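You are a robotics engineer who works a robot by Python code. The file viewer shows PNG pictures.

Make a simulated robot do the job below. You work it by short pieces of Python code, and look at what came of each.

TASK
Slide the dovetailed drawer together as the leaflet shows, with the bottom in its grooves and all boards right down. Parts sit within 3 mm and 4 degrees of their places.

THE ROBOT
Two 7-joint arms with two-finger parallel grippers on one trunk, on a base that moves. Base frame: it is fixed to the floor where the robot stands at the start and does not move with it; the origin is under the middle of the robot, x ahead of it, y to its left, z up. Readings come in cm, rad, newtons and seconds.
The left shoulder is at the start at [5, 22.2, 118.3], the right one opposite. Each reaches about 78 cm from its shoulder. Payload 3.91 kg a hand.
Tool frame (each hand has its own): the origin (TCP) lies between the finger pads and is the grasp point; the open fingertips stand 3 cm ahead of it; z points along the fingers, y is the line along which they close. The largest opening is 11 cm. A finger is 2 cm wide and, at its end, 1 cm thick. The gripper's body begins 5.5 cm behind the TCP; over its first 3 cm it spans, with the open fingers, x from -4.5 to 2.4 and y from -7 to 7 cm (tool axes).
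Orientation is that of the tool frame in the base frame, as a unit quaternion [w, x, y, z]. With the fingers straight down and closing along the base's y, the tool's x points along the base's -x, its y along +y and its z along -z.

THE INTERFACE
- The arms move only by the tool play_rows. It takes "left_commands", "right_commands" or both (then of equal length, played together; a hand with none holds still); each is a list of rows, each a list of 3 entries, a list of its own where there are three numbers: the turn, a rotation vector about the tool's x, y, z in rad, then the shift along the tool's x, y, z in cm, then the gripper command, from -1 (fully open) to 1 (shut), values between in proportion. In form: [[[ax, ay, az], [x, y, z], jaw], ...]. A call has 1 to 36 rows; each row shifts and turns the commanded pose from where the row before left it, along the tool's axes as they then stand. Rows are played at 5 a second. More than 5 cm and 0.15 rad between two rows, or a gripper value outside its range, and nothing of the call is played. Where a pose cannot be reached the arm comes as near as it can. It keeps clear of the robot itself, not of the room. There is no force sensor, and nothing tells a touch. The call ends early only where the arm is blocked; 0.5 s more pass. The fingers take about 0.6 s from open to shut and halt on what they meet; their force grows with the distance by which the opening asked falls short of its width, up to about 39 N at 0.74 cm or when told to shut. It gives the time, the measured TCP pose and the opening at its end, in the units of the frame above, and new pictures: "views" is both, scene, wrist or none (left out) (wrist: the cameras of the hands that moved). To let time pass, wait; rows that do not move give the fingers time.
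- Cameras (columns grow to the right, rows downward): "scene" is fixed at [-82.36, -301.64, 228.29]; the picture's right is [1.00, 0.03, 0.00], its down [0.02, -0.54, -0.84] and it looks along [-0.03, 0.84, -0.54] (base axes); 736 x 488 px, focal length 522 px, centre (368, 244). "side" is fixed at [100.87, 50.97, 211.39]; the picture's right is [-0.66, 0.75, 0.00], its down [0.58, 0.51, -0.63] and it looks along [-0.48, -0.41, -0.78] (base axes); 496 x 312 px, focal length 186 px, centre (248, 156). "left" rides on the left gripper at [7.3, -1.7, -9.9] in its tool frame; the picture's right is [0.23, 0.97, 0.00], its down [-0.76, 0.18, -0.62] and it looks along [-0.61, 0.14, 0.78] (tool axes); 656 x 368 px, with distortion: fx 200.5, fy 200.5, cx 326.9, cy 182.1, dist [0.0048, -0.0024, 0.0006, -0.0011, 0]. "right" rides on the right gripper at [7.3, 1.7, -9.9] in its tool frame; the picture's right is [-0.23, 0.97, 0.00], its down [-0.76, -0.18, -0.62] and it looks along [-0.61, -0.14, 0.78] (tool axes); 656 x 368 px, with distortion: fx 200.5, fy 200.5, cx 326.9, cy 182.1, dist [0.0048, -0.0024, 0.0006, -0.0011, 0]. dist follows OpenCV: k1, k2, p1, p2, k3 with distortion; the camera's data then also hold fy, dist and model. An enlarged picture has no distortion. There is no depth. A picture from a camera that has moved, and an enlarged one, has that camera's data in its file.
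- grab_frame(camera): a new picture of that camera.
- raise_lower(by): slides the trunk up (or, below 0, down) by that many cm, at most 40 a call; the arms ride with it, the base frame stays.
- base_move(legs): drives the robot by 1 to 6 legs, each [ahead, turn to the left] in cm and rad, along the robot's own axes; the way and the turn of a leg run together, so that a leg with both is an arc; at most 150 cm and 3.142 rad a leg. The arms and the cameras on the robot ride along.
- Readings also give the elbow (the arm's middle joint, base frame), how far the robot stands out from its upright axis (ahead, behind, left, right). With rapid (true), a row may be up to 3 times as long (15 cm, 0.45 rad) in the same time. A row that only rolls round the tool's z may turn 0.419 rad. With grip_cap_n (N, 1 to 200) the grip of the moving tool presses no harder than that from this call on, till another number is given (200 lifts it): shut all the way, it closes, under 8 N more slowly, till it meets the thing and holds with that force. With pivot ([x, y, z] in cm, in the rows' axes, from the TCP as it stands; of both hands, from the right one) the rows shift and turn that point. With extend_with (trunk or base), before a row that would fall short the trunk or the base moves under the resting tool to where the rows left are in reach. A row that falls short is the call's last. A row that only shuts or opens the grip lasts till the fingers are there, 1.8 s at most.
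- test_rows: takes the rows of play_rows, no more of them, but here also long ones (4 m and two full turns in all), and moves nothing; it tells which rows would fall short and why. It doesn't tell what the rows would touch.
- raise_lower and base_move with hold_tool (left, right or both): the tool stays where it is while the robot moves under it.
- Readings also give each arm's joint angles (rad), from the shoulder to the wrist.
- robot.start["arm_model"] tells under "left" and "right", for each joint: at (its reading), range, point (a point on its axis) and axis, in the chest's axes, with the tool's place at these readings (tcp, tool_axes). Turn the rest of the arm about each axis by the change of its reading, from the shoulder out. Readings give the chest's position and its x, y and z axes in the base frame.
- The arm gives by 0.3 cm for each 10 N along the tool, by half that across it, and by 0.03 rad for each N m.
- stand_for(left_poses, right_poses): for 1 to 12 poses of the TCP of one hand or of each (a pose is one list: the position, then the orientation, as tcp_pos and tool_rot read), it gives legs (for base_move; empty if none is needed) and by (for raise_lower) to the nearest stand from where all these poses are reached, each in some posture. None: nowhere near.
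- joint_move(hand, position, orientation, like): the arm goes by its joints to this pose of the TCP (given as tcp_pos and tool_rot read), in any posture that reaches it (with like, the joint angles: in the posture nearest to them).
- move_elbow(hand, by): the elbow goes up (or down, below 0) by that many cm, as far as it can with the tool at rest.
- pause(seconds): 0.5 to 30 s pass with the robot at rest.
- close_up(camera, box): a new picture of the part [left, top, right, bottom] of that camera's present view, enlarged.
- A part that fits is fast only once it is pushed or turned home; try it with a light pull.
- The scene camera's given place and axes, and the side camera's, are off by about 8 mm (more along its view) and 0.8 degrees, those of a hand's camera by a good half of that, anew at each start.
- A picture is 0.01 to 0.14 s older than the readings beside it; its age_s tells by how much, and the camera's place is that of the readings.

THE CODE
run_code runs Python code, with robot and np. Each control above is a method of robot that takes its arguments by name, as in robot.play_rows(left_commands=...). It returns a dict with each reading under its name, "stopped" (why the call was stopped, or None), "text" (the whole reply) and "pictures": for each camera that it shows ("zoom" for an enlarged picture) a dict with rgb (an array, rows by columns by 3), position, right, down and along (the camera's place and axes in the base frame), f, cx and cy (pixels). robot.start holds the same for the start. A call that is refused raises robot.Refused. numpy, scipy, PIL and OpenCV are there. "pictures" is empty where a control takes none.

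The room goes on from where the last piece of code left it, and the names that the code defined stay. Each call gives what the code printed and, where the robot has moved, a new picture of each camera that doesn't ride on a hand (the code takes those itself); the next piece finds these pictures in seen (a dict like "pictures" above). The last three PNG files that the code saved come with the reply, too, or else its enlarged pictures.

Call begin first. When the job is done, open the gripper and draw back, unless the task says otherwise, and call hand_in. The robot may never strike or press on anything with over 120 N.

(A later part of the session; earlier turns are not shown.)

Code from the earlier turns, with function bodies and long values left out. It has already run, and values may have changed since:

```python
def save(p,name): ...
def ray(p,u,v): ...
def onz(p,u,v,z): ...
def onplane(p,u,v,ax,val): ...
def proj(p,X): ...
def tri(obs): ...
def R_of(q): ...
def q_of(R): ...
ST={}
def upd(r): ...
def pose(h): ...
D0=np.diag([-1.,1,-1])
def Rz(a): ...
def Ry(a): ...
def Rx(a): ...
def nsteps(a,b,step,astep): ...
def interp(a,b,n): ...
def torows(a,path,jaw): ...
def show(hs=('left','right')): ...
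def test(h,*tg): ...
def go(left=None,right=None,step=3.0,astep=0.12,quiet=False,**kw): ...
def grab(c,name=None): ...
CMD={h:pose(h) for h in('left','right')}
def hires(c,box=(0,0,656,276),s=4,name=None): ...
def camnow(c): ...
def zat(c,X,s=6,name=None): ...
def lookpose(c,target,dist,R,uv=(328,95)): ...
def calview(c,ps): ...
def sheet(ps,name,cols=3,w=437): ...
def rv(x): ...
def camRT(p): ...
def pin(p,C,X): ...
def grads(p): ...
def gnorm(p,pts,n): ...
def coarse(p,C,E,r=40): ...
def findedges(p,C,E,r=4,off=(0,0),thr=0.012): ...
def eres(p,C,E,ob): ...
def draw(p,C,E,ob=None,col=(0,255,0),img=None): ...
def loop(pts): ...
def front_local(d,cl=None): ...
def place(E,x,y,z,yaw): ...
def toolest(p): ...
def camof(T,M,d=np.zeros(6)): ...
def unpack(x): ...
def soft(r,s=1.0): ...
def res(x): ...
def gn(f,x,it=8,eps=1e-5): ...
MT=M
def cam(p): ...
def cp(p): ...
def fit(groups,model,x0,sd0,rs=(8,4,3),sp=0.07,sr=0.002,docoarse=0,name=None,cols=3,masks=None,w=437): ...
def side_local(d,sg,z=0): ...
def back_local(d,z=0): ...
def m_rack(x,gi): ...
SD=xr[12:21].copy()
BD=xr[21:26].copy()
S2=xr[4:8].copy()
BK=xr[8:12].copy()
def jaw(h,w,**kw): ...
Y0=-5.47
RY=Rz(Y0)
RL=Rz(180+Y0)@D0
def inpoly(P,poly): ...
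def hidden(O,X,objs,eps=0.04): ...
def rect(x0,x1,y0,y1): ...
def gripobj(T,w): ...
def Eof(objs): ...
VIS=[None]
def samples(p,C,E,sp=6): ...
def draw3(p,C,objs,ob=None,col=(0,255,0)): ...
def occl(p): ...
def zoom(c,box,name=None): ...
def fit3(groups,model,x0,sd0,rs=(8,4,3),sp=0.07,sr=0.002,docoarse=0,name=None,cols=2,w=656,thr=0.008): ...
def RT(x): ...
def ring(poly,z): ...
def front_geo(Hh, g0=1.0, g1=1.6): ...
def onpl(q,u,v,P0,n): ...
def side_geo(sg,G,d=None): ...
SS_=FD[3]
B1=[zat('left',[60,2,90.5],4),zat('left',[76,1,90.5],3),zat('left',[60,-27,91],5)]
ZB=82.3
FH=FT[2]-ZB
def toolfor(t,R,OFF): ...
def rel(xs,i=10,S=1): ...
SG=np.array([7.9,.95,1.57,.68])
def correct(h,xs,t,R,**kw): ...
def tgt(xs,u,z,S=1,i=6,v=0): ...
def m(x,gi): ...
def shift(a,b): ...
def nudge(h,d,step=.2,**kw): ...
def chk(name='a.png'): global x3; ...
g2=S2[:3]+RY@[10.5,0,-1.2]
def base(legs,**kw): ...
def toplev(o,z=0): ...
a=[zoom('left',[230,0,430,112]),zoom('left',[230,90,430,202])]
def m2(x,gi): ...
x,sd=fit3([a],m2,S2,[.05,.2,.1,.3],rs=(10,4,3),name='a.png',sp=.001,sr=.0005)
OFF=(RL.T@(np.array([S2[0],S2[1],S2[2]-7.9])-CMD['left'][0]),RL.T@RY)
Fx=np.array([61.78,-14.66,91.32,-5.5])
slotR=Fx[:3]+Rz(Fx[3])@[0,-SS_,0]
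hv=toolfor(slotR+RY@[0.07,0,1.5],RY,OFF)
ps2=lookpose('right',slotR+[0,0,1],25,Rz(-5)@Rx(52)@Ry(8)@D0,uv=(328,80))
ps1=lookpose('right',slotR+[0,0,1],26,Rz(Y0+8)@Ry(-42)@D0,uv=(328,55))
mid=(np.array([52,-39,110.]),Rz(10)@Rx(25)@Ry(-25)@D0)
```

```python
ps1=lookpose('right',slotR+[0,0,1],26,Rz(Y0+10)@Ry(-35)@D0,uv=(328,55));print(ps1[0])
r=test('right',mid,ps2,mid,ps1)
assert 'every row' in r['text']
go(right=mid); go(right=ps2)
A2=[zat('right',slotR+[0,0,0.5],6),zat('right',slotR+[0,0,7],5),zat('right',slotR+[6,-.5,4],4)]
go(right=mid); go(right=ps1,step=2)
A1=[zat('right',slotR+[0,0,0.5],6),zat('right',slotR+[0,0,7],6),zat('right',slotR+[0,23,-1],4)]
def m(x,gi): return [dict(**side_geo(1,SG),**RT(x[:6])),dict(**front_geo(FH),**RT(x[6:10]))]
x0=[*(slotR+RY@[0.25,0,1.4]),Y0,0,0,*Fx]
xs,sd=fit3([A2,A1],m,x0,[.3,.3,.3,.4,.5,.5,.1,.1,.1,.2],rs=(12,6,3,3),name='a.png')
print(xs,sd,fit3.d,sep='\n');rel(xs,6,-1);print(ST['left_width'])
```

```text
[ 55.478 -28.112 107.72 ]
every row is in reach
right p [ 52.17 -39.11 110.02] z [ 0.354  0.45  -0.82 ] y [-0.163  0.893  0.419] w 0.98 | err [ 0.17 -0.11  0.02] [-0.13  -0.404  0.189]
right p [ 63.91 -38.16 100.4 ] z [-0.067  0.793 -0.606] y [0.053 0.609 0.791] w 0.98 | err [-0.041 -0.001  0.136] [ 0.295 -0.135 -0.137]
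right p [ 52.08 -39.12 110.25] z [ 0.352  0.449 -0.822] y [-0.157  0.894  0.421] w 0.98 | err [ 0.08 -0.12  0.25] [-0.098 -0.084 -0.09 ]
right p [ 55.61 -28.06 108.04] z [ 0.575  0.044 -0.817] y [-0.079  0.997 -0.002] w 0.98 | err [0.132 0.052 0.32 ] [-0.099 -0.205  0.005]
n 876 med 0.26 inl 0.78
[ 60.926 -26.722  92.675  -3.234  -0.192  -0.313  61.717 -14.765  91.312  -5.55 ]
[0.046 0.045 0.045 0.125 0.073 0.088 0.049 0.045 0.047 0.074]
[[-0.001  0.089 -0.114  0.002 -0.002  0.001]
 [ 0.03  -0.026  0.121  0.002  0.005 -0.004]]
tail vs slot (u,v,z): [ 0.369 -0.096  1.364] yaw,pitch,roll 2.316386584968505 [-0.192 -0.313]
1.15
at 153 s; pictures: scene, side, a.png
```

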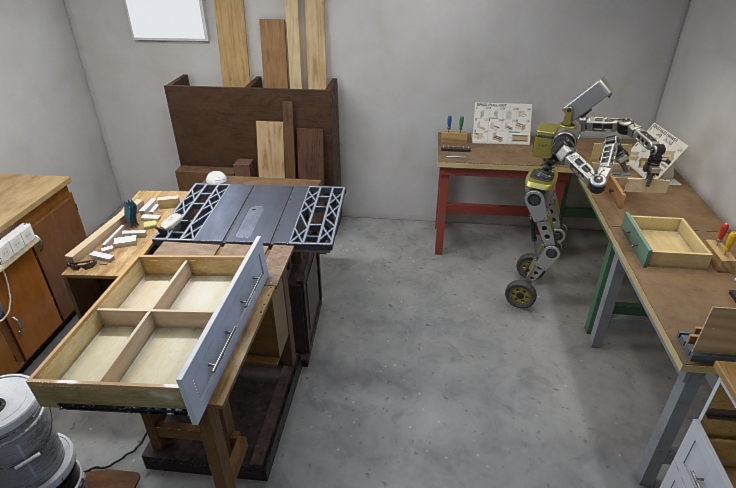

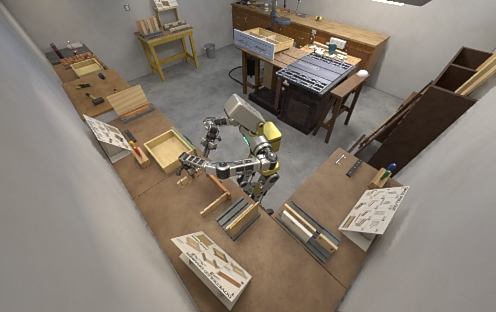

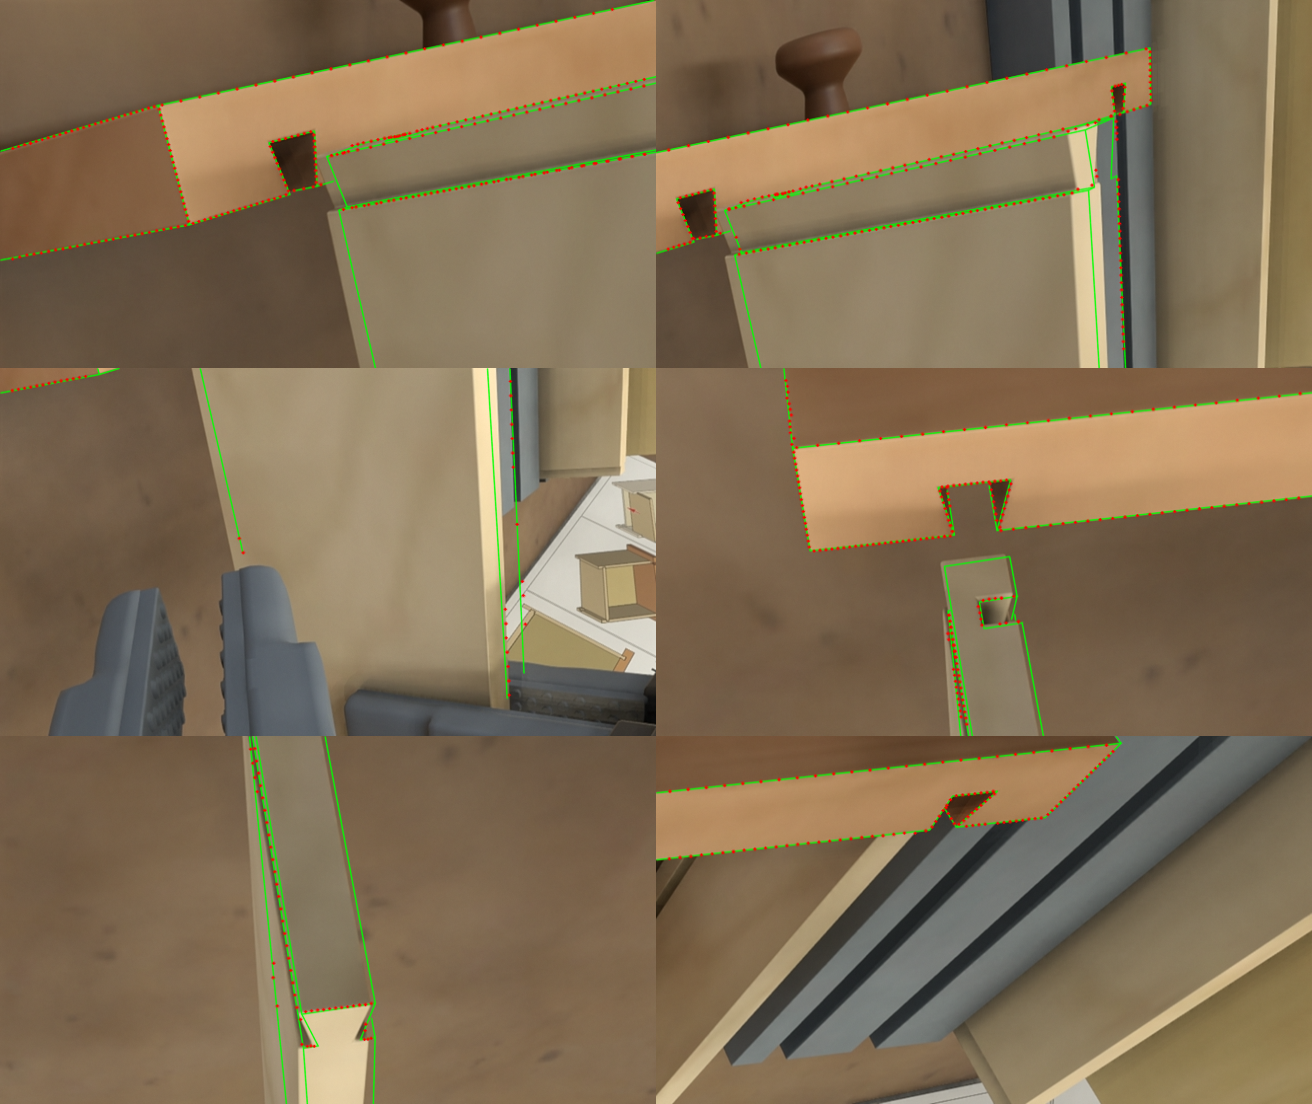

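```python
print(ST['right_elbow'],ST['right_joint angles'],ST['left_elbow'])
def pts3(p,C,E,objs,sp=8):
    Xs=[];Ns=[];Hh,W=p['rgb'].shape[:2];ts=np.linspace(0,1,500)
    for A,B in E:
        X=A+(B-A)*ts[:,None]; uv=pin(p,C,X); ok=((X-C[0])@C[1][:,2]>2)&(uv[:,0]>15)&(uv[:,0]<W-15)&(uv[:,1]>15)&(uv[:,1]<Hh-15)
        if ok.sum()<3: continue
        X=X[ok];uv=uv[ok];L=np.linalg.norm(uv[-1]-uv[0])
        if L<10: continue
        t=(uv[-1]-uv[0])/L;k=int(min(12,max(3,L/sp)));dd=(uv-uv[0])@t
        Xs.append(np.stack([np.interp(np.linspace(3,L-3,k),dd,X[:,j]) for j in range(3)],1));Ns.append(np.tile([-t[1],t[0]],(k,1)))
    if not Xs: return np.zeros((0,3)),np.zeros((0,2))
    X=np.concatenate(Xs);N=np.concatenate(Ns);v=~hidden(C[0],X,objs);return X[v],N[v]
def search(groups,Cs,objs,k,rng=(.5,.5,.4),st=.04):
    D=np.stack(np.meshgrid(*[np.arange(-r,r+1e-6,st) for r in rng]),-1).reshape(-1,3);sc=np.zeros(len(D));n=0
    for g,C in zip(groups,Cs):
        for p in g:
            X,N=pts3(p,C,Eof([objs[k]]),objs+occl(p))
            if not len(X): continue
            gx,gy=grads(p);Hh,W=gx.shape[1:]
            uv=np.rint(pin(p,C,X[None]+D[:,None])).astype(int);u=np.clip(uv[...,0],0,W-1);v=np.clip(uv[...,1],0,Hh-1)
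            s=np.sqrt(sum((gx[c][v,u]*N[:,0]+gy[c][v,u]*N[:,1])**2 for c in range(3)))
            sc+=np.minimum(s,.05).sum(1);n+=len(X)
    print('search',D[sc.argmax()],(sc.max()/n).round(4),(np.median(sc)/n).round(4)); return D[sc.argmax()]
def jointfit(groups,geo,x0,fixed,F0,sd=(.3,.3,.3,.3,.4,.4),rng=(.5,.5,.4),name='a.png',**kw):
    x0=np.array(x0,float);B=dict(**geo,**RT(x0));Bo=dict(B,E=np.zeros((0,2,3)))
    F,_=fit3(groups,lambda x,gi:[Bo]+fixed(x),F0,[.1,.1,.1,.2]+[.1]*(len(F0)-4),rs=(12,4,3))
    x0[:3]+=search(groups,fit3.C,[B]+fixed(F),0,rng)
    d0=fit3.d.copy()
    return fit3(groups,lambda x,gi:[dict(**geo,**RT(x[:6]))]+fixed(x[6:]),np.r_[x0,F],list(sd)+[.1,.1,.1,.2]+[.1]*(len(F0)-4),rs=(4,3,3),name=name,d0=d0,**kw)
def fit3(groups,model,x0,sd0,rs=(8,4,3),sp=0.07,sr=0.002,docoarse=0,name=None,cols=2,w=656,thr=0.008,d0=None):
    n=len(x0);x0=np.array(x0,float);sd0=np.array(sd0,float);x=np.r_[x0,np.zeros(6*len(groups)) if d0 is None else d0.ravel()]
    Ts=[toolest(g[0]) for g in groups]
    def Cs(x): return [camof(T,MT[g[0]['hand']],x[n+6*i:n+6*i+6]) for i,(g,T) in enumerate(zip(groups,Ts))]
    for k,r in enumerate(rs):
        obs=[]
        for gi,(g,C) in enumerate(zip(groups,Cs(x))):
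            O=model(x[:n],gi);E=Eof(O);VIS[0]=O+occl(g[0])
            obs.append([findedges(p,C,E,r,coarse(p,C,E,docoarse)[0] if(docoarse and k==0) else (0,0),thr) for p in g])
        VIS[0]=None
        def raw(x):
            out=[]
            for gi,(g,C,o) in enumerate(zip(groups,Cs(x),obs)):
                E=Eof(model(x[:n],gi)); out+=[eres(p,C,E,ob) for p,ob in zip(g,o)]
            return np.concatenate(out)
        def f(x): return np.r_[raw(x)*W/1.0,(x[:n]-x0)/sd0,x[n:]/np.tile([sp]*3+[sr]*3,len(groups))]
        for s in ((20,4,1.5) if (k==0 and d0 is None) else (2,0.8,0.6)):
            W=1/(1+(raw(x)/s)**2); x,sd=gn(f,x,2)
    e=raw(x); print('n',len(e),'med',np.median(abs(e)).round(2),'inl',(abs(e)<0.7).mean().round(2))
    if name:
        ims=[]
        for gi,(g,C,o) in enumerate(zip(groups,Cs(x),obs)):
            ims+=[draw3(p,C,model(x[:n],gi)+occl(p),ob) for p,ob in zip(g,o)]
        sheet(ims,name,min(cols,len(ims)),w)
    fit3.C=Cs(x); fit3.d=x[n:].reshape(-1,6)
    return x[:n],sd[:n]
fronto=lambda x:[dict(**front_geo(FH),**RT(x[:4]))]
xs,sd=jointfit([A2,A1],side_geo(1,SG),[*(slotR+RY@[0.25,0,1.4]),Y0,0,0],fronto,Fx)
print(xs,sd,fit3.d,sep='\n');rel(xs,6,-1)
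```

```text
[32.99, -50.6, 107.79] [1.096, 0.66, -0.843, 2.367, -2.087, 1.765, -2.281] [63.68, -0.24, 121.94]
n 484 med 0.17 inl 0.94
search [ 0.06 -0.26 -0.2 ] 0.0432 0.0105
n 1128 med 0.26 inl 0.81
[ 60.921 -26.779  92.519  -5.216   0.057  -0.074  61.701 -14.705  91.331  -5.589]
[0.046 0.044 0.045 0.081 0.063 0.056 0.049 0.044 0.045 0.072]
[[ 0.002  0.07   0.017 -0.     0.002  0.001]
 [ 0.002 -0.073 -0.027  0.007 -0.001 -0.001]]
tail vs slot (u,v,z): [ 0.4   -0.211  1.188] yaw,pitch,roll 0.3735090436870161 [ 0.057 -0.074]
at 153 s; pictures: a.png
```

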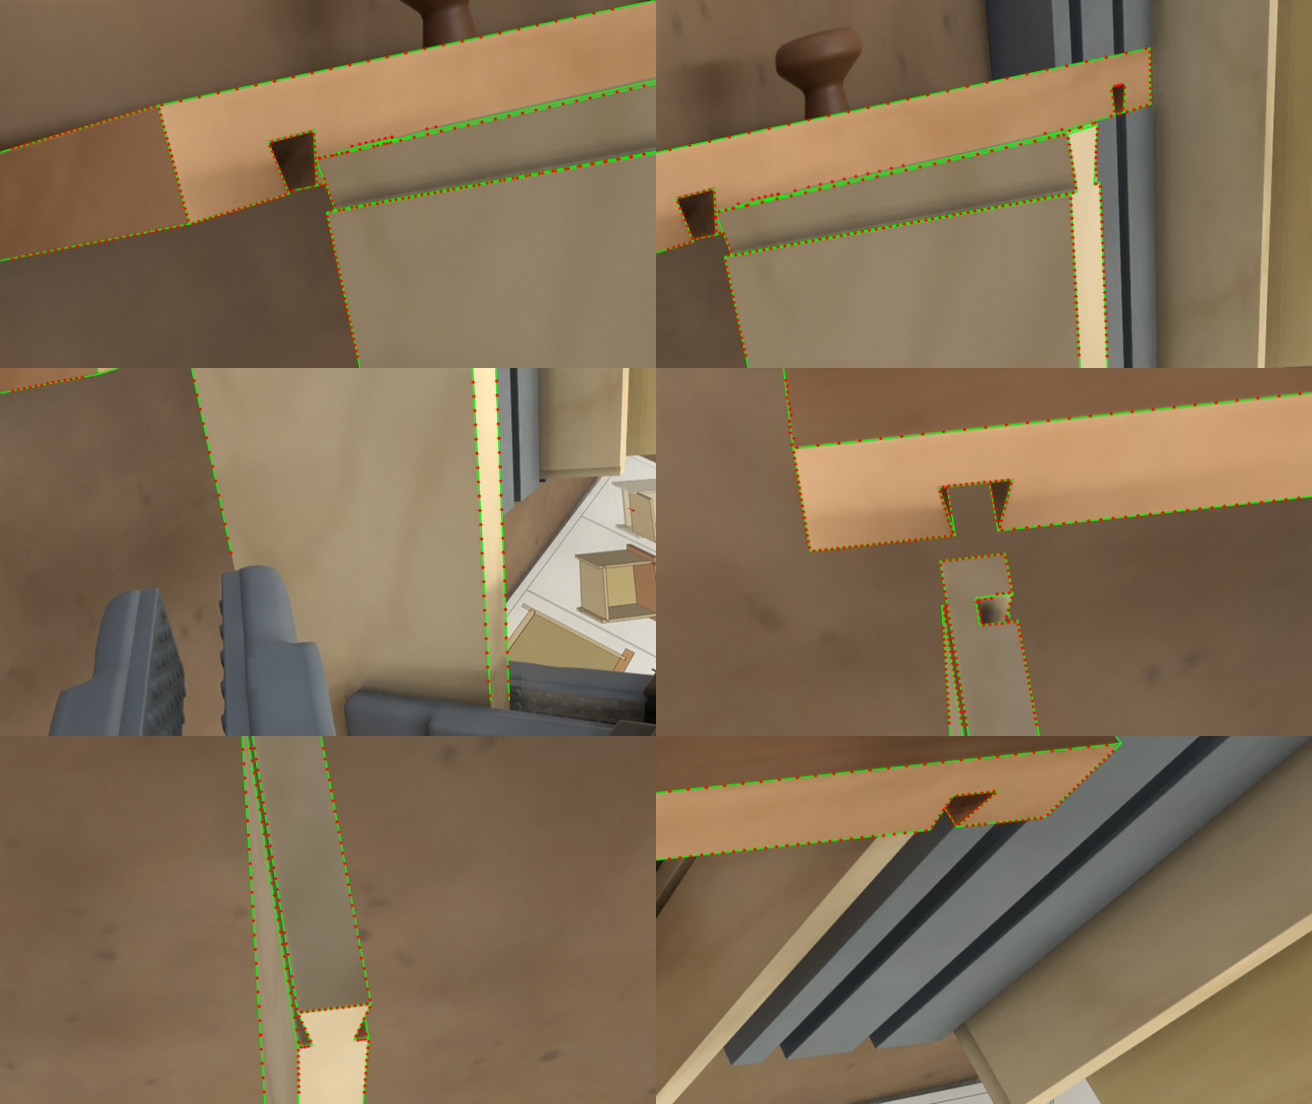

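```python
t,R=tgt(xs,.06,.3,S=-1); d=t-xs[:3]; print(d)
nudge('left',d,step=.15)
Fx=xs[6:10].copy()
A1=[zat('right',slotR+[0,0,0.5],6),zat('right',slotR+[0,0,6.5],6)]
x1,sd=jointfit([A1],side_geo(1,SG),[*t,*xs[3:6]],fronto,Fx,sd=(.15,.15,.04,.2,.15,.2),rng=(.3,.3,0))
print(x1,sd,sep='\n');rel(x1,6,-1)
```

```text
[-0.318  0.243 -0.888]
left p [ 71.09 -27.49  98.37] z [ 0.     0.002 -1.   ] y [-0.094 -0.996 -0.002] w 1.15 | err [ 0.245 -0.129 -0.062] [ 0.114 -0.005  0.083]
n 123 med 0.13 inl 0.87
search [-0.02 -0.02  0.  ] 0.0482 0.0118
n 423 med 0.17 inl 0.77
[ 60.568 -26.551  91.628  -5.144   0.226  -0.128  61.598 -14.617  91.436  -5.587]
[0.061 0.056 0.034 0.094 0.112 0.093 0.059 0.056 0.05  0.108]
tail vs slot (u,v,z): [ 0.137 -0.096  0.192] yaw,pitch,roll 0.4431084556775948 [ 0.226 -0.128]
at 154 s; pictures: scene, side, a.png
```

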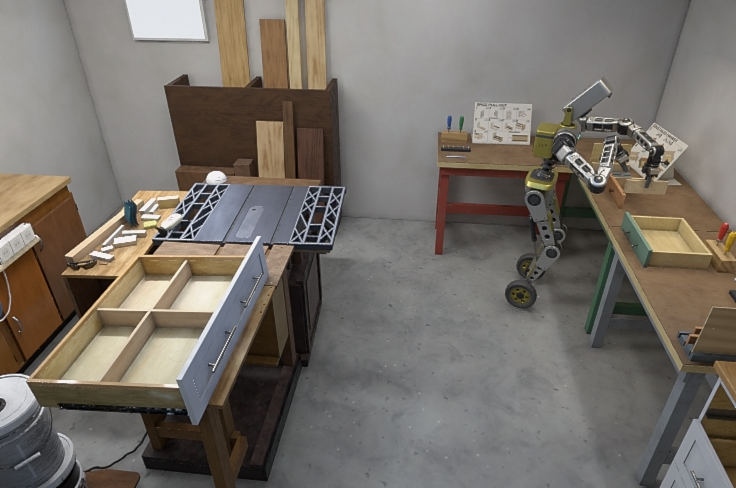

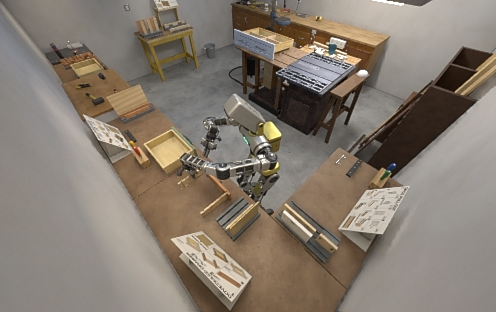

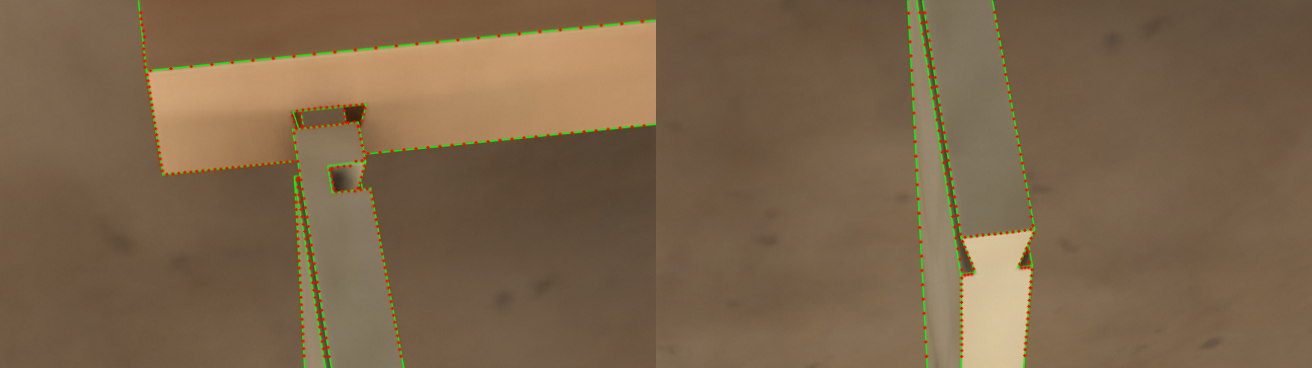

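```python
nudge('left',RY@[-.04,.1,0],step=.1)
def look1(x1,S,slot,sg,name='a.png',dz=0):
    A1=[zat('right',slot+[0,0,0.5],6),zat('right',slot+[0,0,6.5],6)]
    x0=x1[:6].copy();x0[2]+=dz
    x,sd=jointfit([A1],side_geo(sg,SG),x0,fronto,x1[6:10],sd=(.15,.15,.04,.2,.15,.2),rng=(.3,.3,0),name=name)
    print(x);rel(x,6,S);return x
x1=look1(x1,-1,slotR,1)
```

```text
left p [ 71.04 -27.55  98.32] z [ 0.     0.002 -1.   ] y [-0.092 -0.996 -0.002] w 1.15 | err [ 0.225 -0.293 -0.112] [ 0.114 -0.005  0.197]
n 120 med 0.09 inl 0.85
search [-0.1  0.1  0. ] 0.049 0.0115
n 421 med 0.16 inl 0.77
[ 60.499 -26.434  91.607  -5.111   0.278  -0.139  61.566 -14.599  91.485  -5.561]
tail vs slot (u,v,z): [ 0.085 -0.002  0.123] yaw,pitch,roll 0.44983274568076226 [ 0.278 -0.139]
at 155 s; pictures: scene, side, a.png
```

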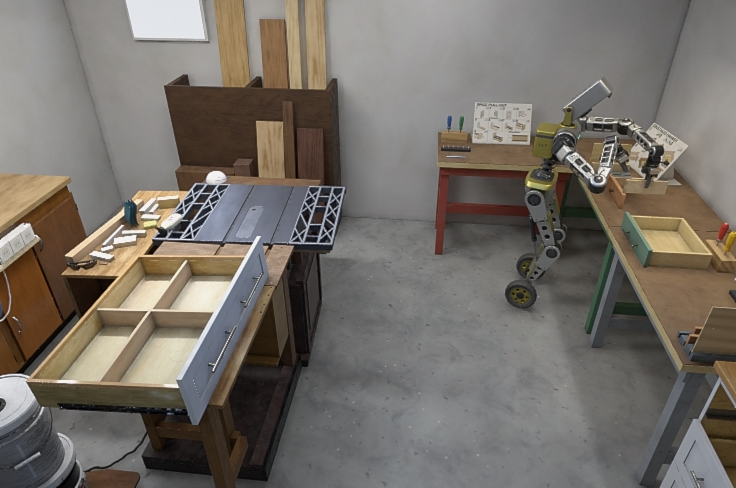

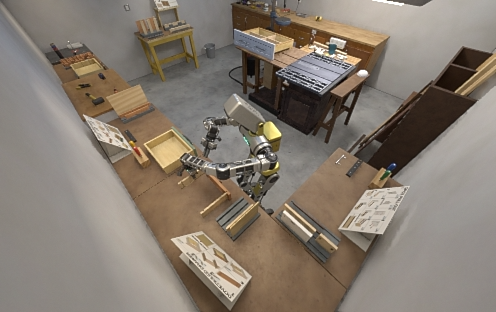

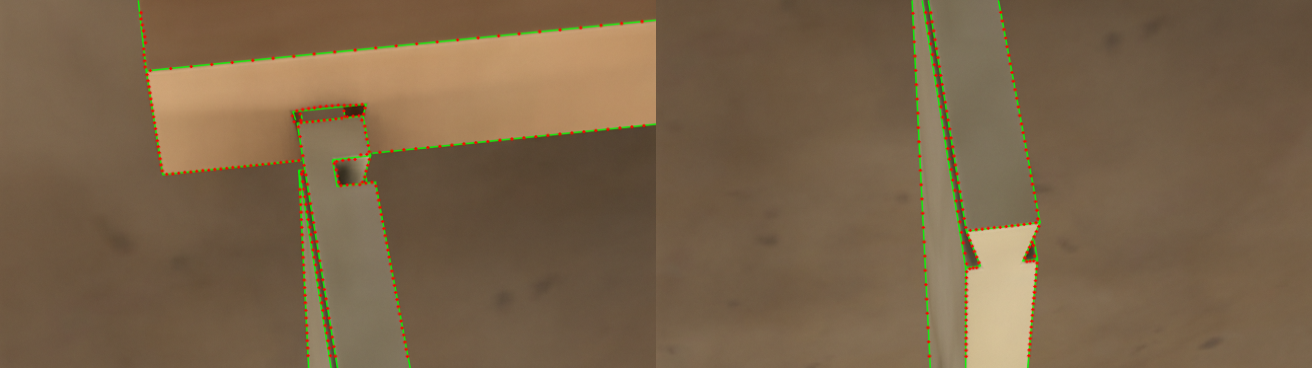

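```python
nudge('left',RY@[.035,0,-.1],step=.1)
nudge('left',[0,0,-.6],step=.15)
b=zat('right',slotR+[0,0,0.5],6,'b.png')
x2=look1(x1,-1,slotR,1,dz=-.7)
```

```text
left p [ 71.18 -27.47  98.24] z [ 0.     0.002 -1.   ] y [-0.094 -0.996 -0.002] w 1.15 | err [ 0.33  -0.21  -0.092] [ 0.114 -0.005  0.083]
left p [ 71.05 -27.4   97.72] z [ 0.     0.002 -1.   ] y [-0.092 -0.996 -0.002] w 1.15 | err [ 0.2   -0.14  -0.012] [ 0.114 -0.005  0.197]
n 115 med 0.1 inl 0.92
search [0.1  0.02 0.  ] 0.0487 0.0108
n 407 med 0.16 inl 0.81
[ 60.622 -26.426  90.891  -5.089   0.341  -0.159  61.561 -14.595  91.488  -5.562]
tail vs slot (u,v,z): [ 0.213  0.015 -0.597] yaw,pitch,roll 0.4734085900224949 [ 0.341 -0.159]
at 157 s; pictures: scene, side, b.png, a.png
```

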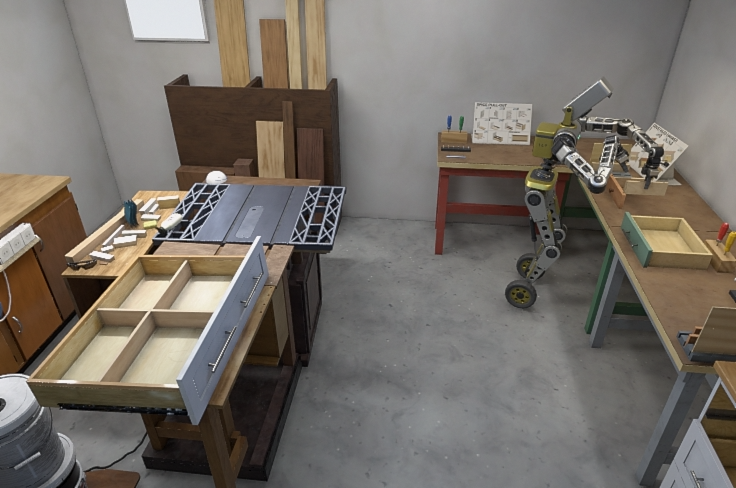

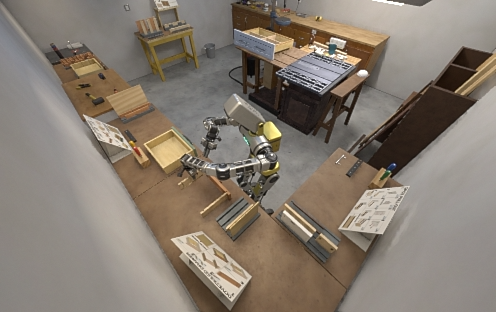

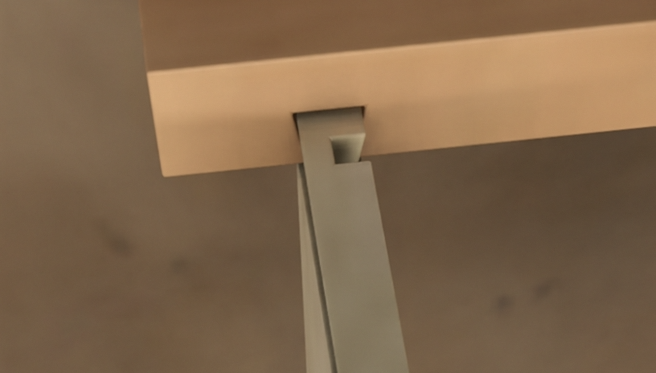

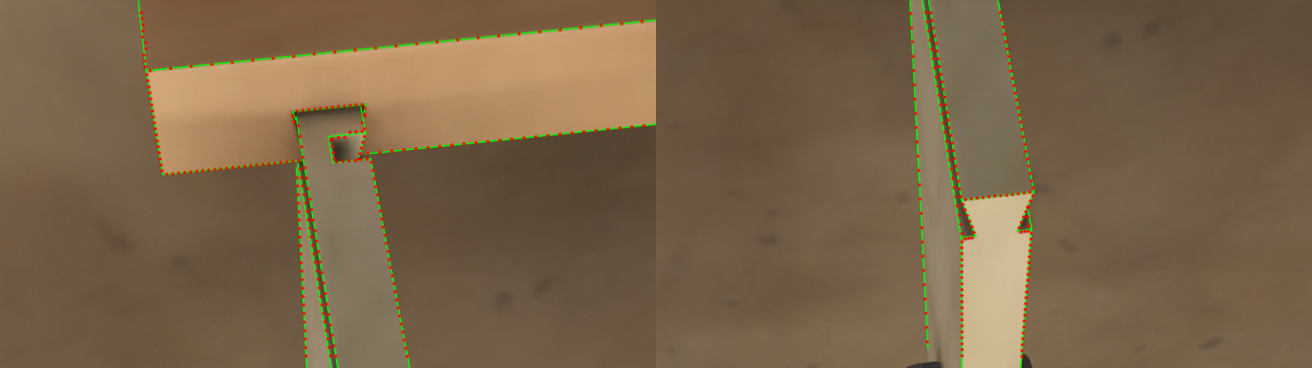

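```python
ims=[]
for dz in(1.5,3,3):
    nudge('left',[0,0,-dz],step=.3); ims.append(zat('right',slotR+[0,0,1],5))
    assert ST['left_tcp_pos'][2]-CMD['left'][0][2]<.25
nudge('left',[0,0,-1.0],step=.15); ims.append(zat('right',slotR+[0,0,1],5))
sheet(ims,'a.png',2,656)
```

```text
left p [ 71.05 -27.41  96.  ] z [-0.    -0.004 -1.   ] y [-0.09  -0.996  0.004] w 1.15 | err [ 0.2   -0.15  -0.232] [-0.229  0.011  0.312]
left p [ 71.09 -27.55  93.09] z [ 0. -0. -1.] y [-0.092 -0.996  0.   ] w 1.15 | err [ 0.24  -0.29  -0.142] [-0.    -0.     0.197]
left p [ 71.17 -27.37  90.08] z [ 0. -0. -1.] y [-0.094 -0.996  0.   ] w 1.15 | err [ 0.32  -0.11  -0.152] [-0.    -0.     0.083]
left p [ 70.96 -27.41  89.22] z [ 0. -0. -1.] y [-0.092 -0.996  0.   ] w 1.15 | err [ 0.11  -0.15  -0.012] [-0.    -0.     0.197]
at 165 s; pictures: scene, side, a.png
```

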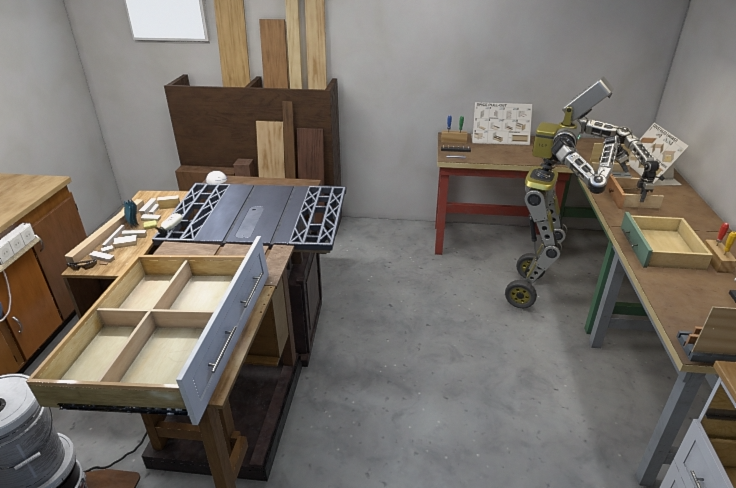

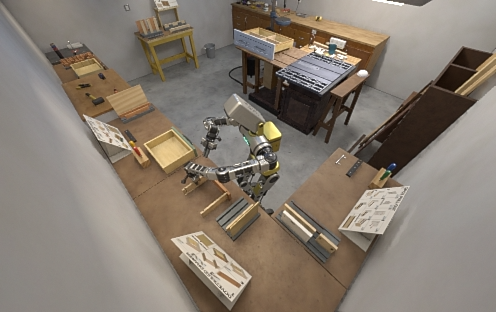

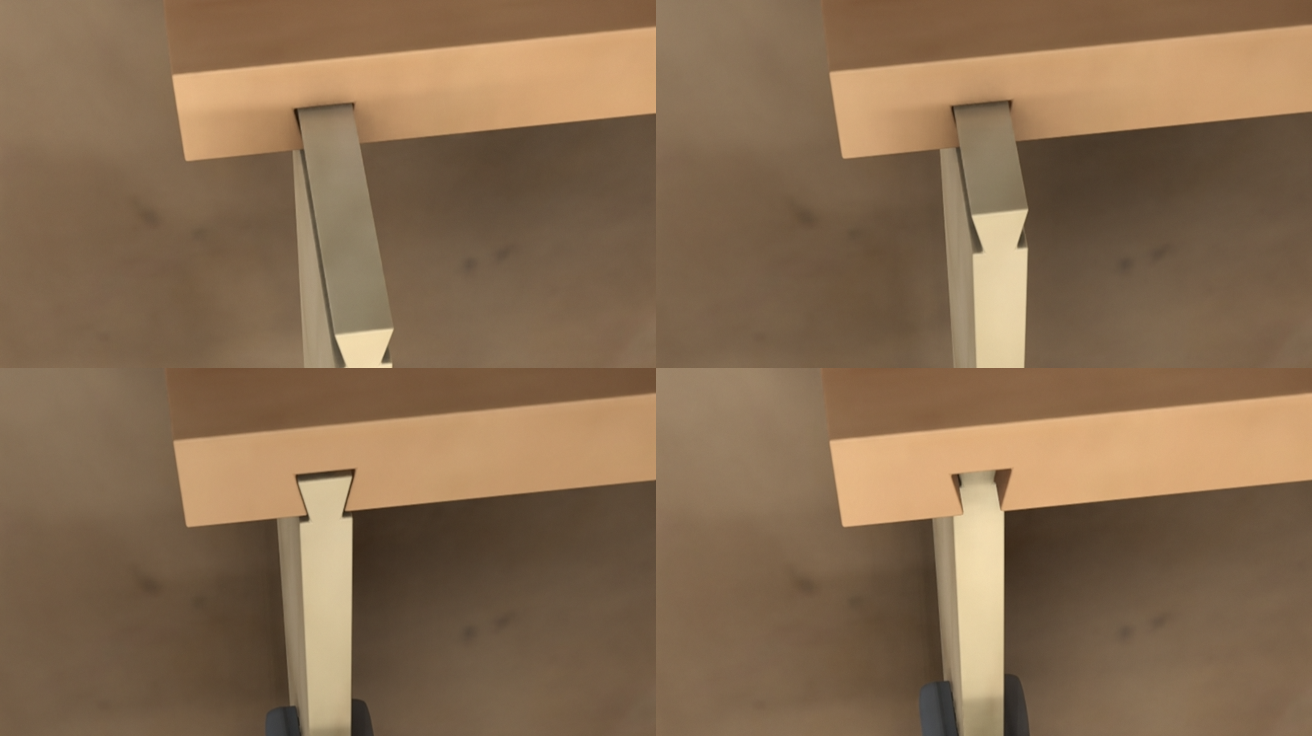

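```python
nudge('left',[0,0,-.45],step=.1); a=zat('right',slotR+[0,0,1],5)
nudge('left',[0,0,.25],step=.1)
jaw('left',1.7); jaw('left',3.2)
nudge('left',[0,0,8],step=1.5); b=zat('right',slotR+[0,0,1],5)
sheet([a,b],'a.png',2,656)
go(right=mid)
jaw('left',11)
go(left=([71,-15,114],Ry(-5)@RL))
grab('left','b.png')
```

```text
left p [ 71.15 -27.37  88.89] z [ 0. -0. -1.] y [-0.092 -0.996  0.   ] w 1.15 | err [ 0.3   -0.11   0.108] [-0.    -0.     0.197]
left p [ 71.15 -27.37  88.89] z [ 0. -0. -1.] y [-0.092 -0.996  0.   ] w 1.15 | err [ 0.3   -0.11  -0.142] [-0.    -0.     0.197]
left width 1.72 None
left width 3.15 None
left p [ 71.21 -27.35  96.91] z [ 0. -0. -1.] y [-0.092 -0.996  0.   ] w 3.15 | err [ 0.36  -0.09  -0.122] [-0.    -0.     0.197]
right p [ 52.12 -38.81 110.18] z [ 0.348  0.457 -0.819] y [-0.161  0.89   0.427] w 0.98 | err [0.12 0.19 0.18] [ 0.317 -0.033  0.247]
left width 10.94 None
left p [ 71.19 -14.98 113.86] z [ 0.082 -0.004 -0.997] y [-0.092 -0.996 -0.004] w 10.94 | err [ 0.19  0.02 -0.14] [-0.232  0.305  0.182]
at 174 s; pictures: scene, side, a.png, b.png
```

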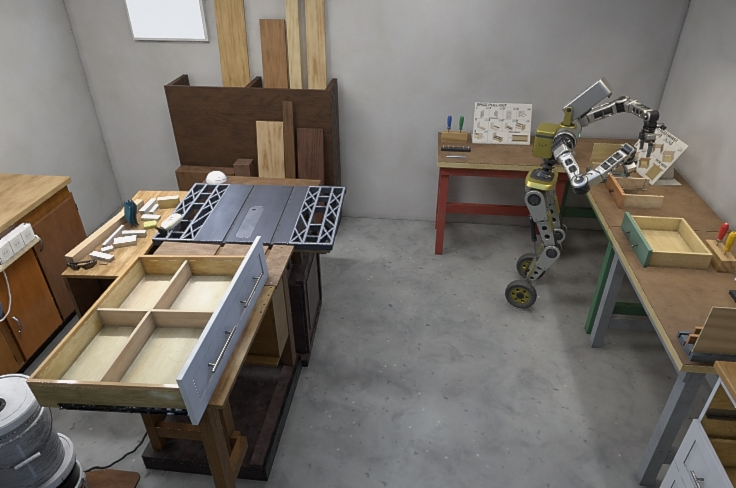

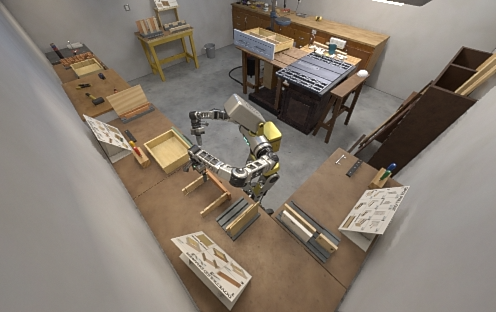

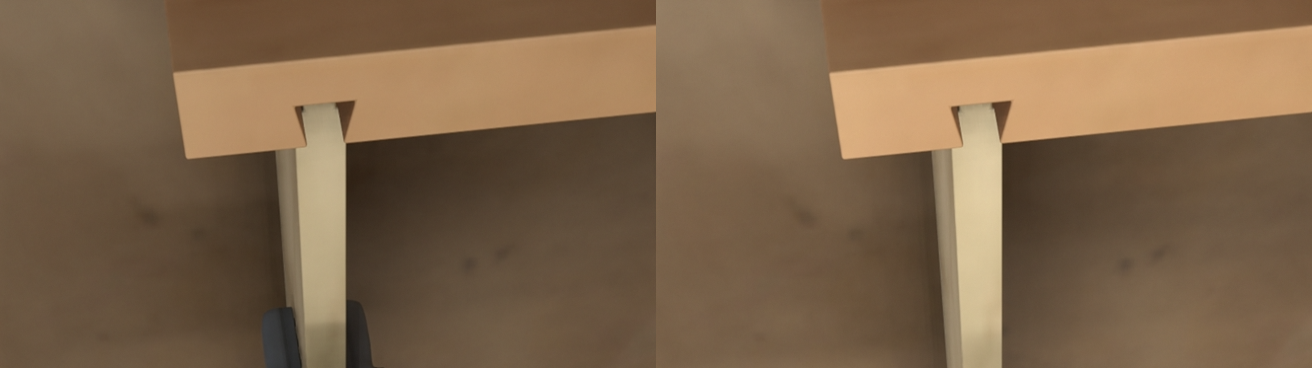

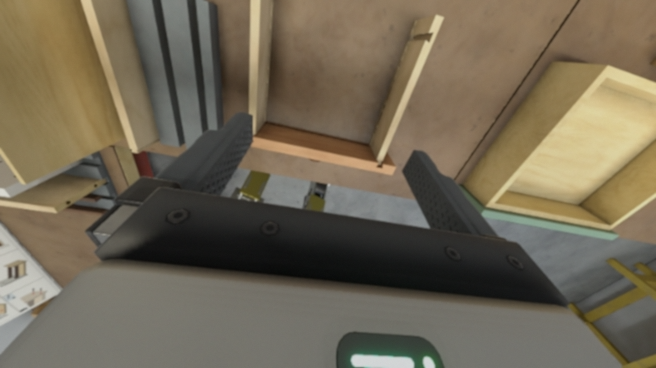

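```python
print(ST['right_elbow'])
r=upd(robot.move_elbow(hand='right',by=18)); print(r['stopped'],ST['right_elbow']); show(['right'])
go(left=([73,-15,114],Ry(-12)@RL))
full=grab('left','b.png')
U1=[zat('left',[63,-3,88],4),zat('left',[61,-27,88],4),zat('left',[82,-5,88],4),zat('left',[80,-29,88],4)]
def Uobjs(x):
    # x: front(4), sideL (u,v,yaw), sideR (u,v,yaw)
    F=RT(x[:4]);o=[dict(**front_geo(FH),**F)]
    for k,S in((4,1),(7,-1)):
        o.append(dict(**side_geo(-S,SG),t=F['t']+F['R']@[x[k],S*SS_+x[k+1],-FH],R=F['R']@Rz(x[k+2])))
    return o
def Ufit(groups,x0,name='a.png',sd=(.2,.2,.1,.3,.07,.04,2,.07,.04,2),**kw):
    x,s=fit3(groups,lambda x,gi:Uobjs(x),x0,sd,name=name,**kw); print(x,s,sep='\n'); return x
XU=Ufit([U1],[61.78,-14.66,91.32,-5.5,0,0,.3,.08,0,.3],rs=(10,5,3,3))
q=cp(full)
```

```text
[22.84, -53.84, 109.71]
None [17.62, -54.55, 125.02]
right p [ 52.13 -38.8  110.17] z [ 0.347  0.453 -0.821] y [-0.159  0.891  0.425] w 0.98 | err [0.13 0.2  0.17] [0.116 0.094 0.12 ]
left p [ 73.28 -15.05 114.03] z [ 0.205  0.002 -0.979] y [-0.092 -0.996 -0.022] w 10.94 | err [ 0.28 -0.05  0.03] [0.117 0.162 0.068]
n 775 med 0.17 inl 0.83
[ 61.867 -14.477  91.357  -5.751   0.032  -0.013   0.111   0.094   0.022   0.504]
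[0.071 0.073 0.06  0.112 0.018 0.016 0.052 0.017 0.015 0.055]
at 178 s; pictures: scene, side, b.png, a.png
```

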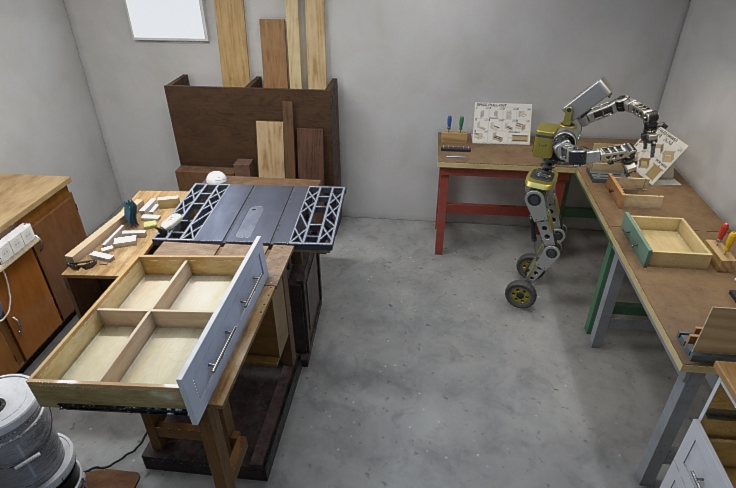

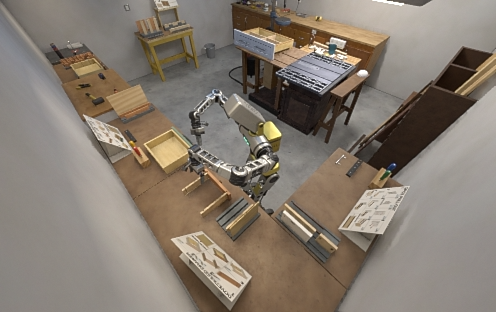

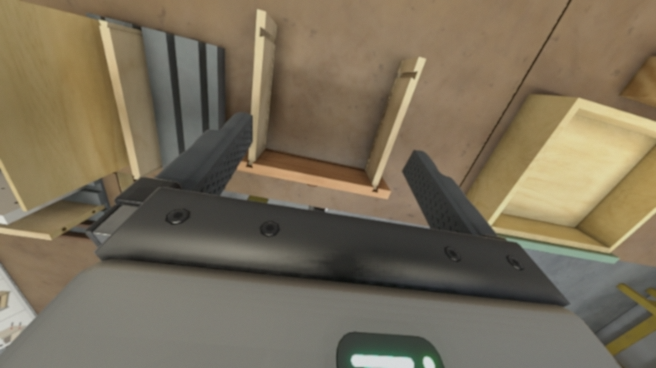

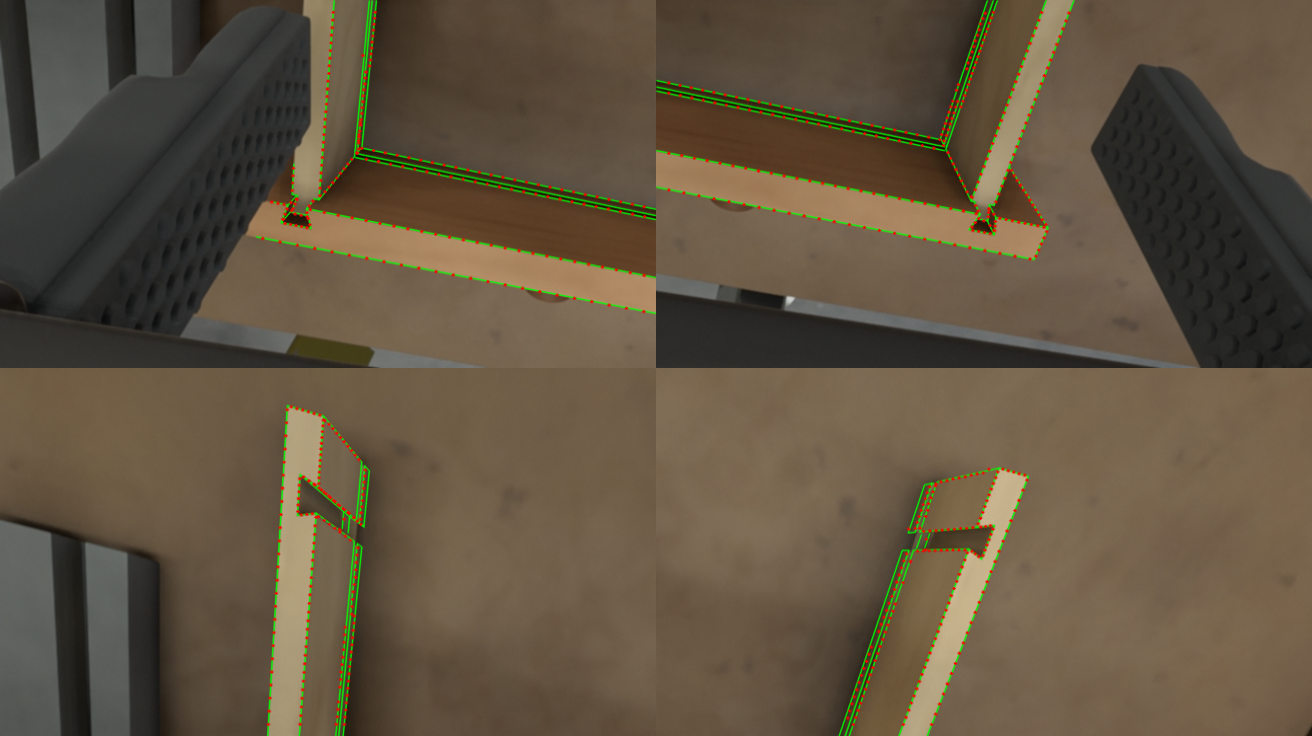

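```python
print('green drawer',onz(q,529,94,ZB),onz(q,466,200,ZB),onz(q,578,97,91),onz(q,490,225,91))
print('rack',onz(q,224,46,ZB+2.5),onz(q,224,46,ZB),onz(cp(B1[0]),247,198,ZB+2.5))
e1=onz(cp(B1[0]),165,221,ZB);e2=onz(cp(B1[0]),650,304,ZB);e3=onz(cp(B1[2]),452,333,ZB);e4=onz(cp(B1[2]),150,285,ZB)
for e in(e1,e2,e3,e4): print('edge',e,RY.T@e)
print('seam',onz(q,570,2,ZB),onz(q,463,183,ZB))
F=RT(XU[:4]); print('front in bench axes',RY.T@F['t'], 'rack',RY.T@onz(q,224,46,ZB+2.5),'green',RY.T@onz(q,529,94,ZB))
```

```text
green drawer [ 80.73  -55.082  82.3  ] [ 55.529 -53.407  82.3  ] [ 80.784 -54.951  91.   ] [ 54.57  -53.466  91.   ]
rack [80.681  2.757 84.8  ] [80.863  3.782 82.3  ] [55.354  5.944 84.8  ]
edge [51.681 10.434 82.3  ] [50.451 15.313 82.3  ]
edge [ 49.437 -15.736  82.3  ] [ 50.712 -10.952  82.3  ]
edge [ 46.491 -48.549  82.3  ] [ 50.907 -43.896  82.3  ]
edge [ 47.687 -32.139  82.3  ] [ 50.534 -27.447  82.3  ]
seam [ 94.954 -53.833  82.3  ] [ 60.086 -50.493  82.3  ]
front in bench axes [62.966 -8.514 91.357] rack [80.051 10.435 84.8  ] green [ 85.613 -47.136  82.3  ]
at 178 s; pictures: none, as the robot has not moved
```

```python
go(left=([62,16,116],RL))
def Upath(c0,a0,keys,vg,zg,toolyaw):
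    # keys: (centre in bench axes, turn deg); returns tool poses
    out=[]
    for c,a in keys:
        R=Rz(a0+a); cw=RY@np.array([c[0],c[1],0.]); out.append((cw+R@[-10-.94,vg,0]+[0,0,zg],Rz(a0+a+toolyaw)@D0))
    return out
a0=XU[3]; c0=(RY.T@(F['t']+F['R']@[10,0,0]))[:2]; print(c0)
def keys(sgn,n=18):
    ks=[]
    for i in range(n+1):
        s=i/n; c=np.array([np.interp(s,[0,.25,.75,1],[c0[0],70.5,69.5,64.0]),np.interp(s,[0,.25,.75,1],[c0[1],-16,-16,-15])]); ks.append((c,sgn*180*s+(Y0-a0)*s))
    return ks
PC=Upath(c0,a0,keys(-1),3.5,90.3,-90)
for p in PC[::3]: print(p[0])
test('right',([56,-25,108],Rz(-45)@D0),(PC[0][0]+[0,0,12],PC[0][1]),*PC)
```

```text
left p [ 61.98  15.97 115.77] z [ 0.004 -0.    -1.   ] y [-0.096 -0.995 -0.   ] w 10.94 | err [-0.02 -0.03 -0.23] [-0.011 -0.229 -0.032]
[72.966 -8.563]
[ 61.283 -10.901  90.3  ]
[ 62.867 -11.031  90.3  ]
[ 67.167 -11.222  90.3  ]
[ 72.709 -12.054  90.3  ]
[ 77.034 -15.704  90.3  ]
[ 77.272 -20.697  90.3  ]
[ 72.835 -25.559  90.3  ]
right hand would fall short: row 19, 20, 21 (row 19: joint 2 at its end (1 is at the shoulder); short by 1.1 cm and 0.087 rad; another posture of the arm reaches the last pose; with extend_with the robot looks for a place from which the rows are in reach)
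at 180 s; pictures: scene, side
```

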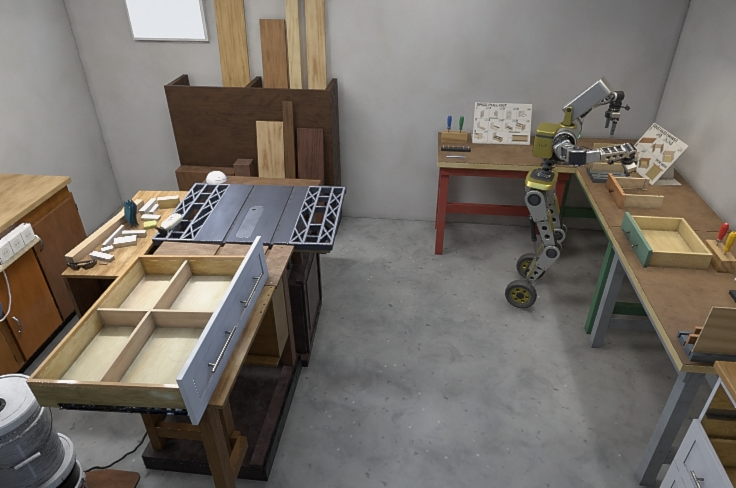

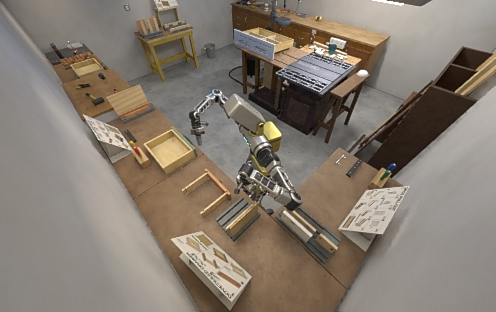

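```python
go(right=([52,-42,114],Rz(-30)@D0))
base([[0,0.44]])
r=test('right',([60,-18,110],Rz(-45)@D0),(PC[0][0]+[0,0,12],PC[0][1]),*PC)
```

```text
right p [ 52.11 -42.05 114.1 ] z [-0.001  0.002 -1.   ] y [0.499 0.867 0.001] w 0.98 | err [ 0.11 -0.05  0.1 ] [0.14  0.081 0.093]
None [24.09, -3.19, 0.001] [46.3, 29.3, 58.0, 50.5]
left p [ 50.59  30.07 115.92] z [ 0.002  0.    -1.   ] y [ 0.333 -0.943  0.   ] w 10.94 | err [0. 0. 0.] [0. 0. 0.]
right p [ 65.82 -26.83 114.12] z [ 0.     0.002 -1.   ] y [0.086 0.996 0.002] w 0.98 | err [0. 0. 0.] [0. 0. 0.]
every row is in reach
at 184 s; pictures: scene, side
```

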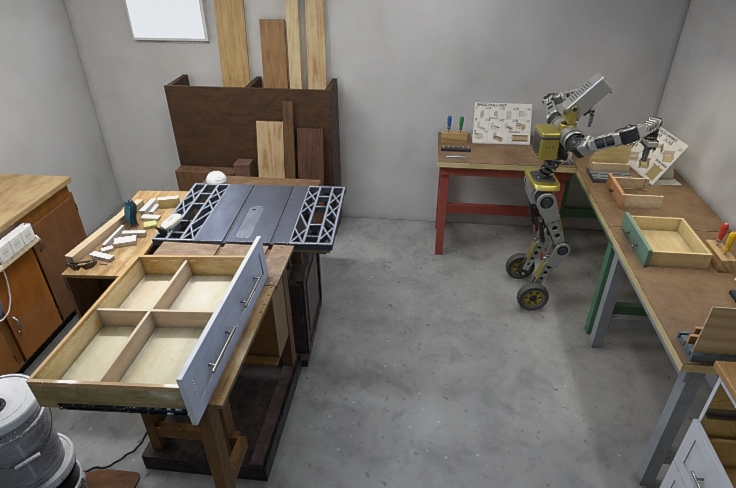

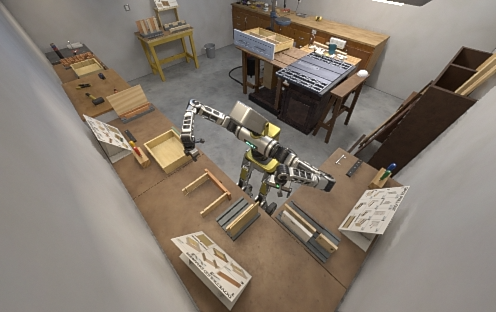

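```python
jaw('right',4.5)
go(right=([60,-18,110],Rz(-45)@D0),left=([62,14,118],Rx(-20)@RL),step=3)
go(right=(PC[0][0]+[0,0,7],PC[0][1]),step=2.5)
print(ST['right_elbow'],ST['left_elbow'])
grab('right','b.png');grab('left','c.png')
a=[zoom('right',[230,0,430,112]),zoom('right',[230,90,430,202])]
x,sd=fit3([a],lambda x,gi:fronto(x),XU[:4],[.2,.02,.1,.3],rs=(12,4,3),name='a.png',sp=.001,sr=.0005);print(x,XU[:4],toolest(a[0])[0]-CMD['right'][0])
```

```text
right width 4.51 None
left p [ 61.95  13.86 117.84] z [-0.006 -0.337 -0.941] y [-0.09  -0.937  0.336] w 10.94 | err [-0.05 -0.14 -0.16] [0.298 0.397 0.163]
right p [ 59.94 -17.84 109.93] z [ 0.002 -0.005 -1.   ] y [ 0.709  0.705 -0.002] w 4.51 | err [-0.06  0.16 -0.07] [-0.3   -0.124 -0.178]
right p [ 61.32 -10.79  97.33] z [ 0.003 -0.    -1.   ] y [ 0.995 -0.102  0.003] w 4.51 | err [0.037 0.111 0.03 ] [-0.008 -0.162 -0.087]
[54.67, -33.94, 132.3] [44.5, 42.15, 129.26]
n 270 med 0.33 inl 0.67
[ 61.793 -14.48   91.344  -5.706] [ 61.867 -14.477  91.357  -5.751] [ 0.056  0.084 -0.01 ]
at 189 s; pictures: scene, side, b.png, c.png, a.png
```

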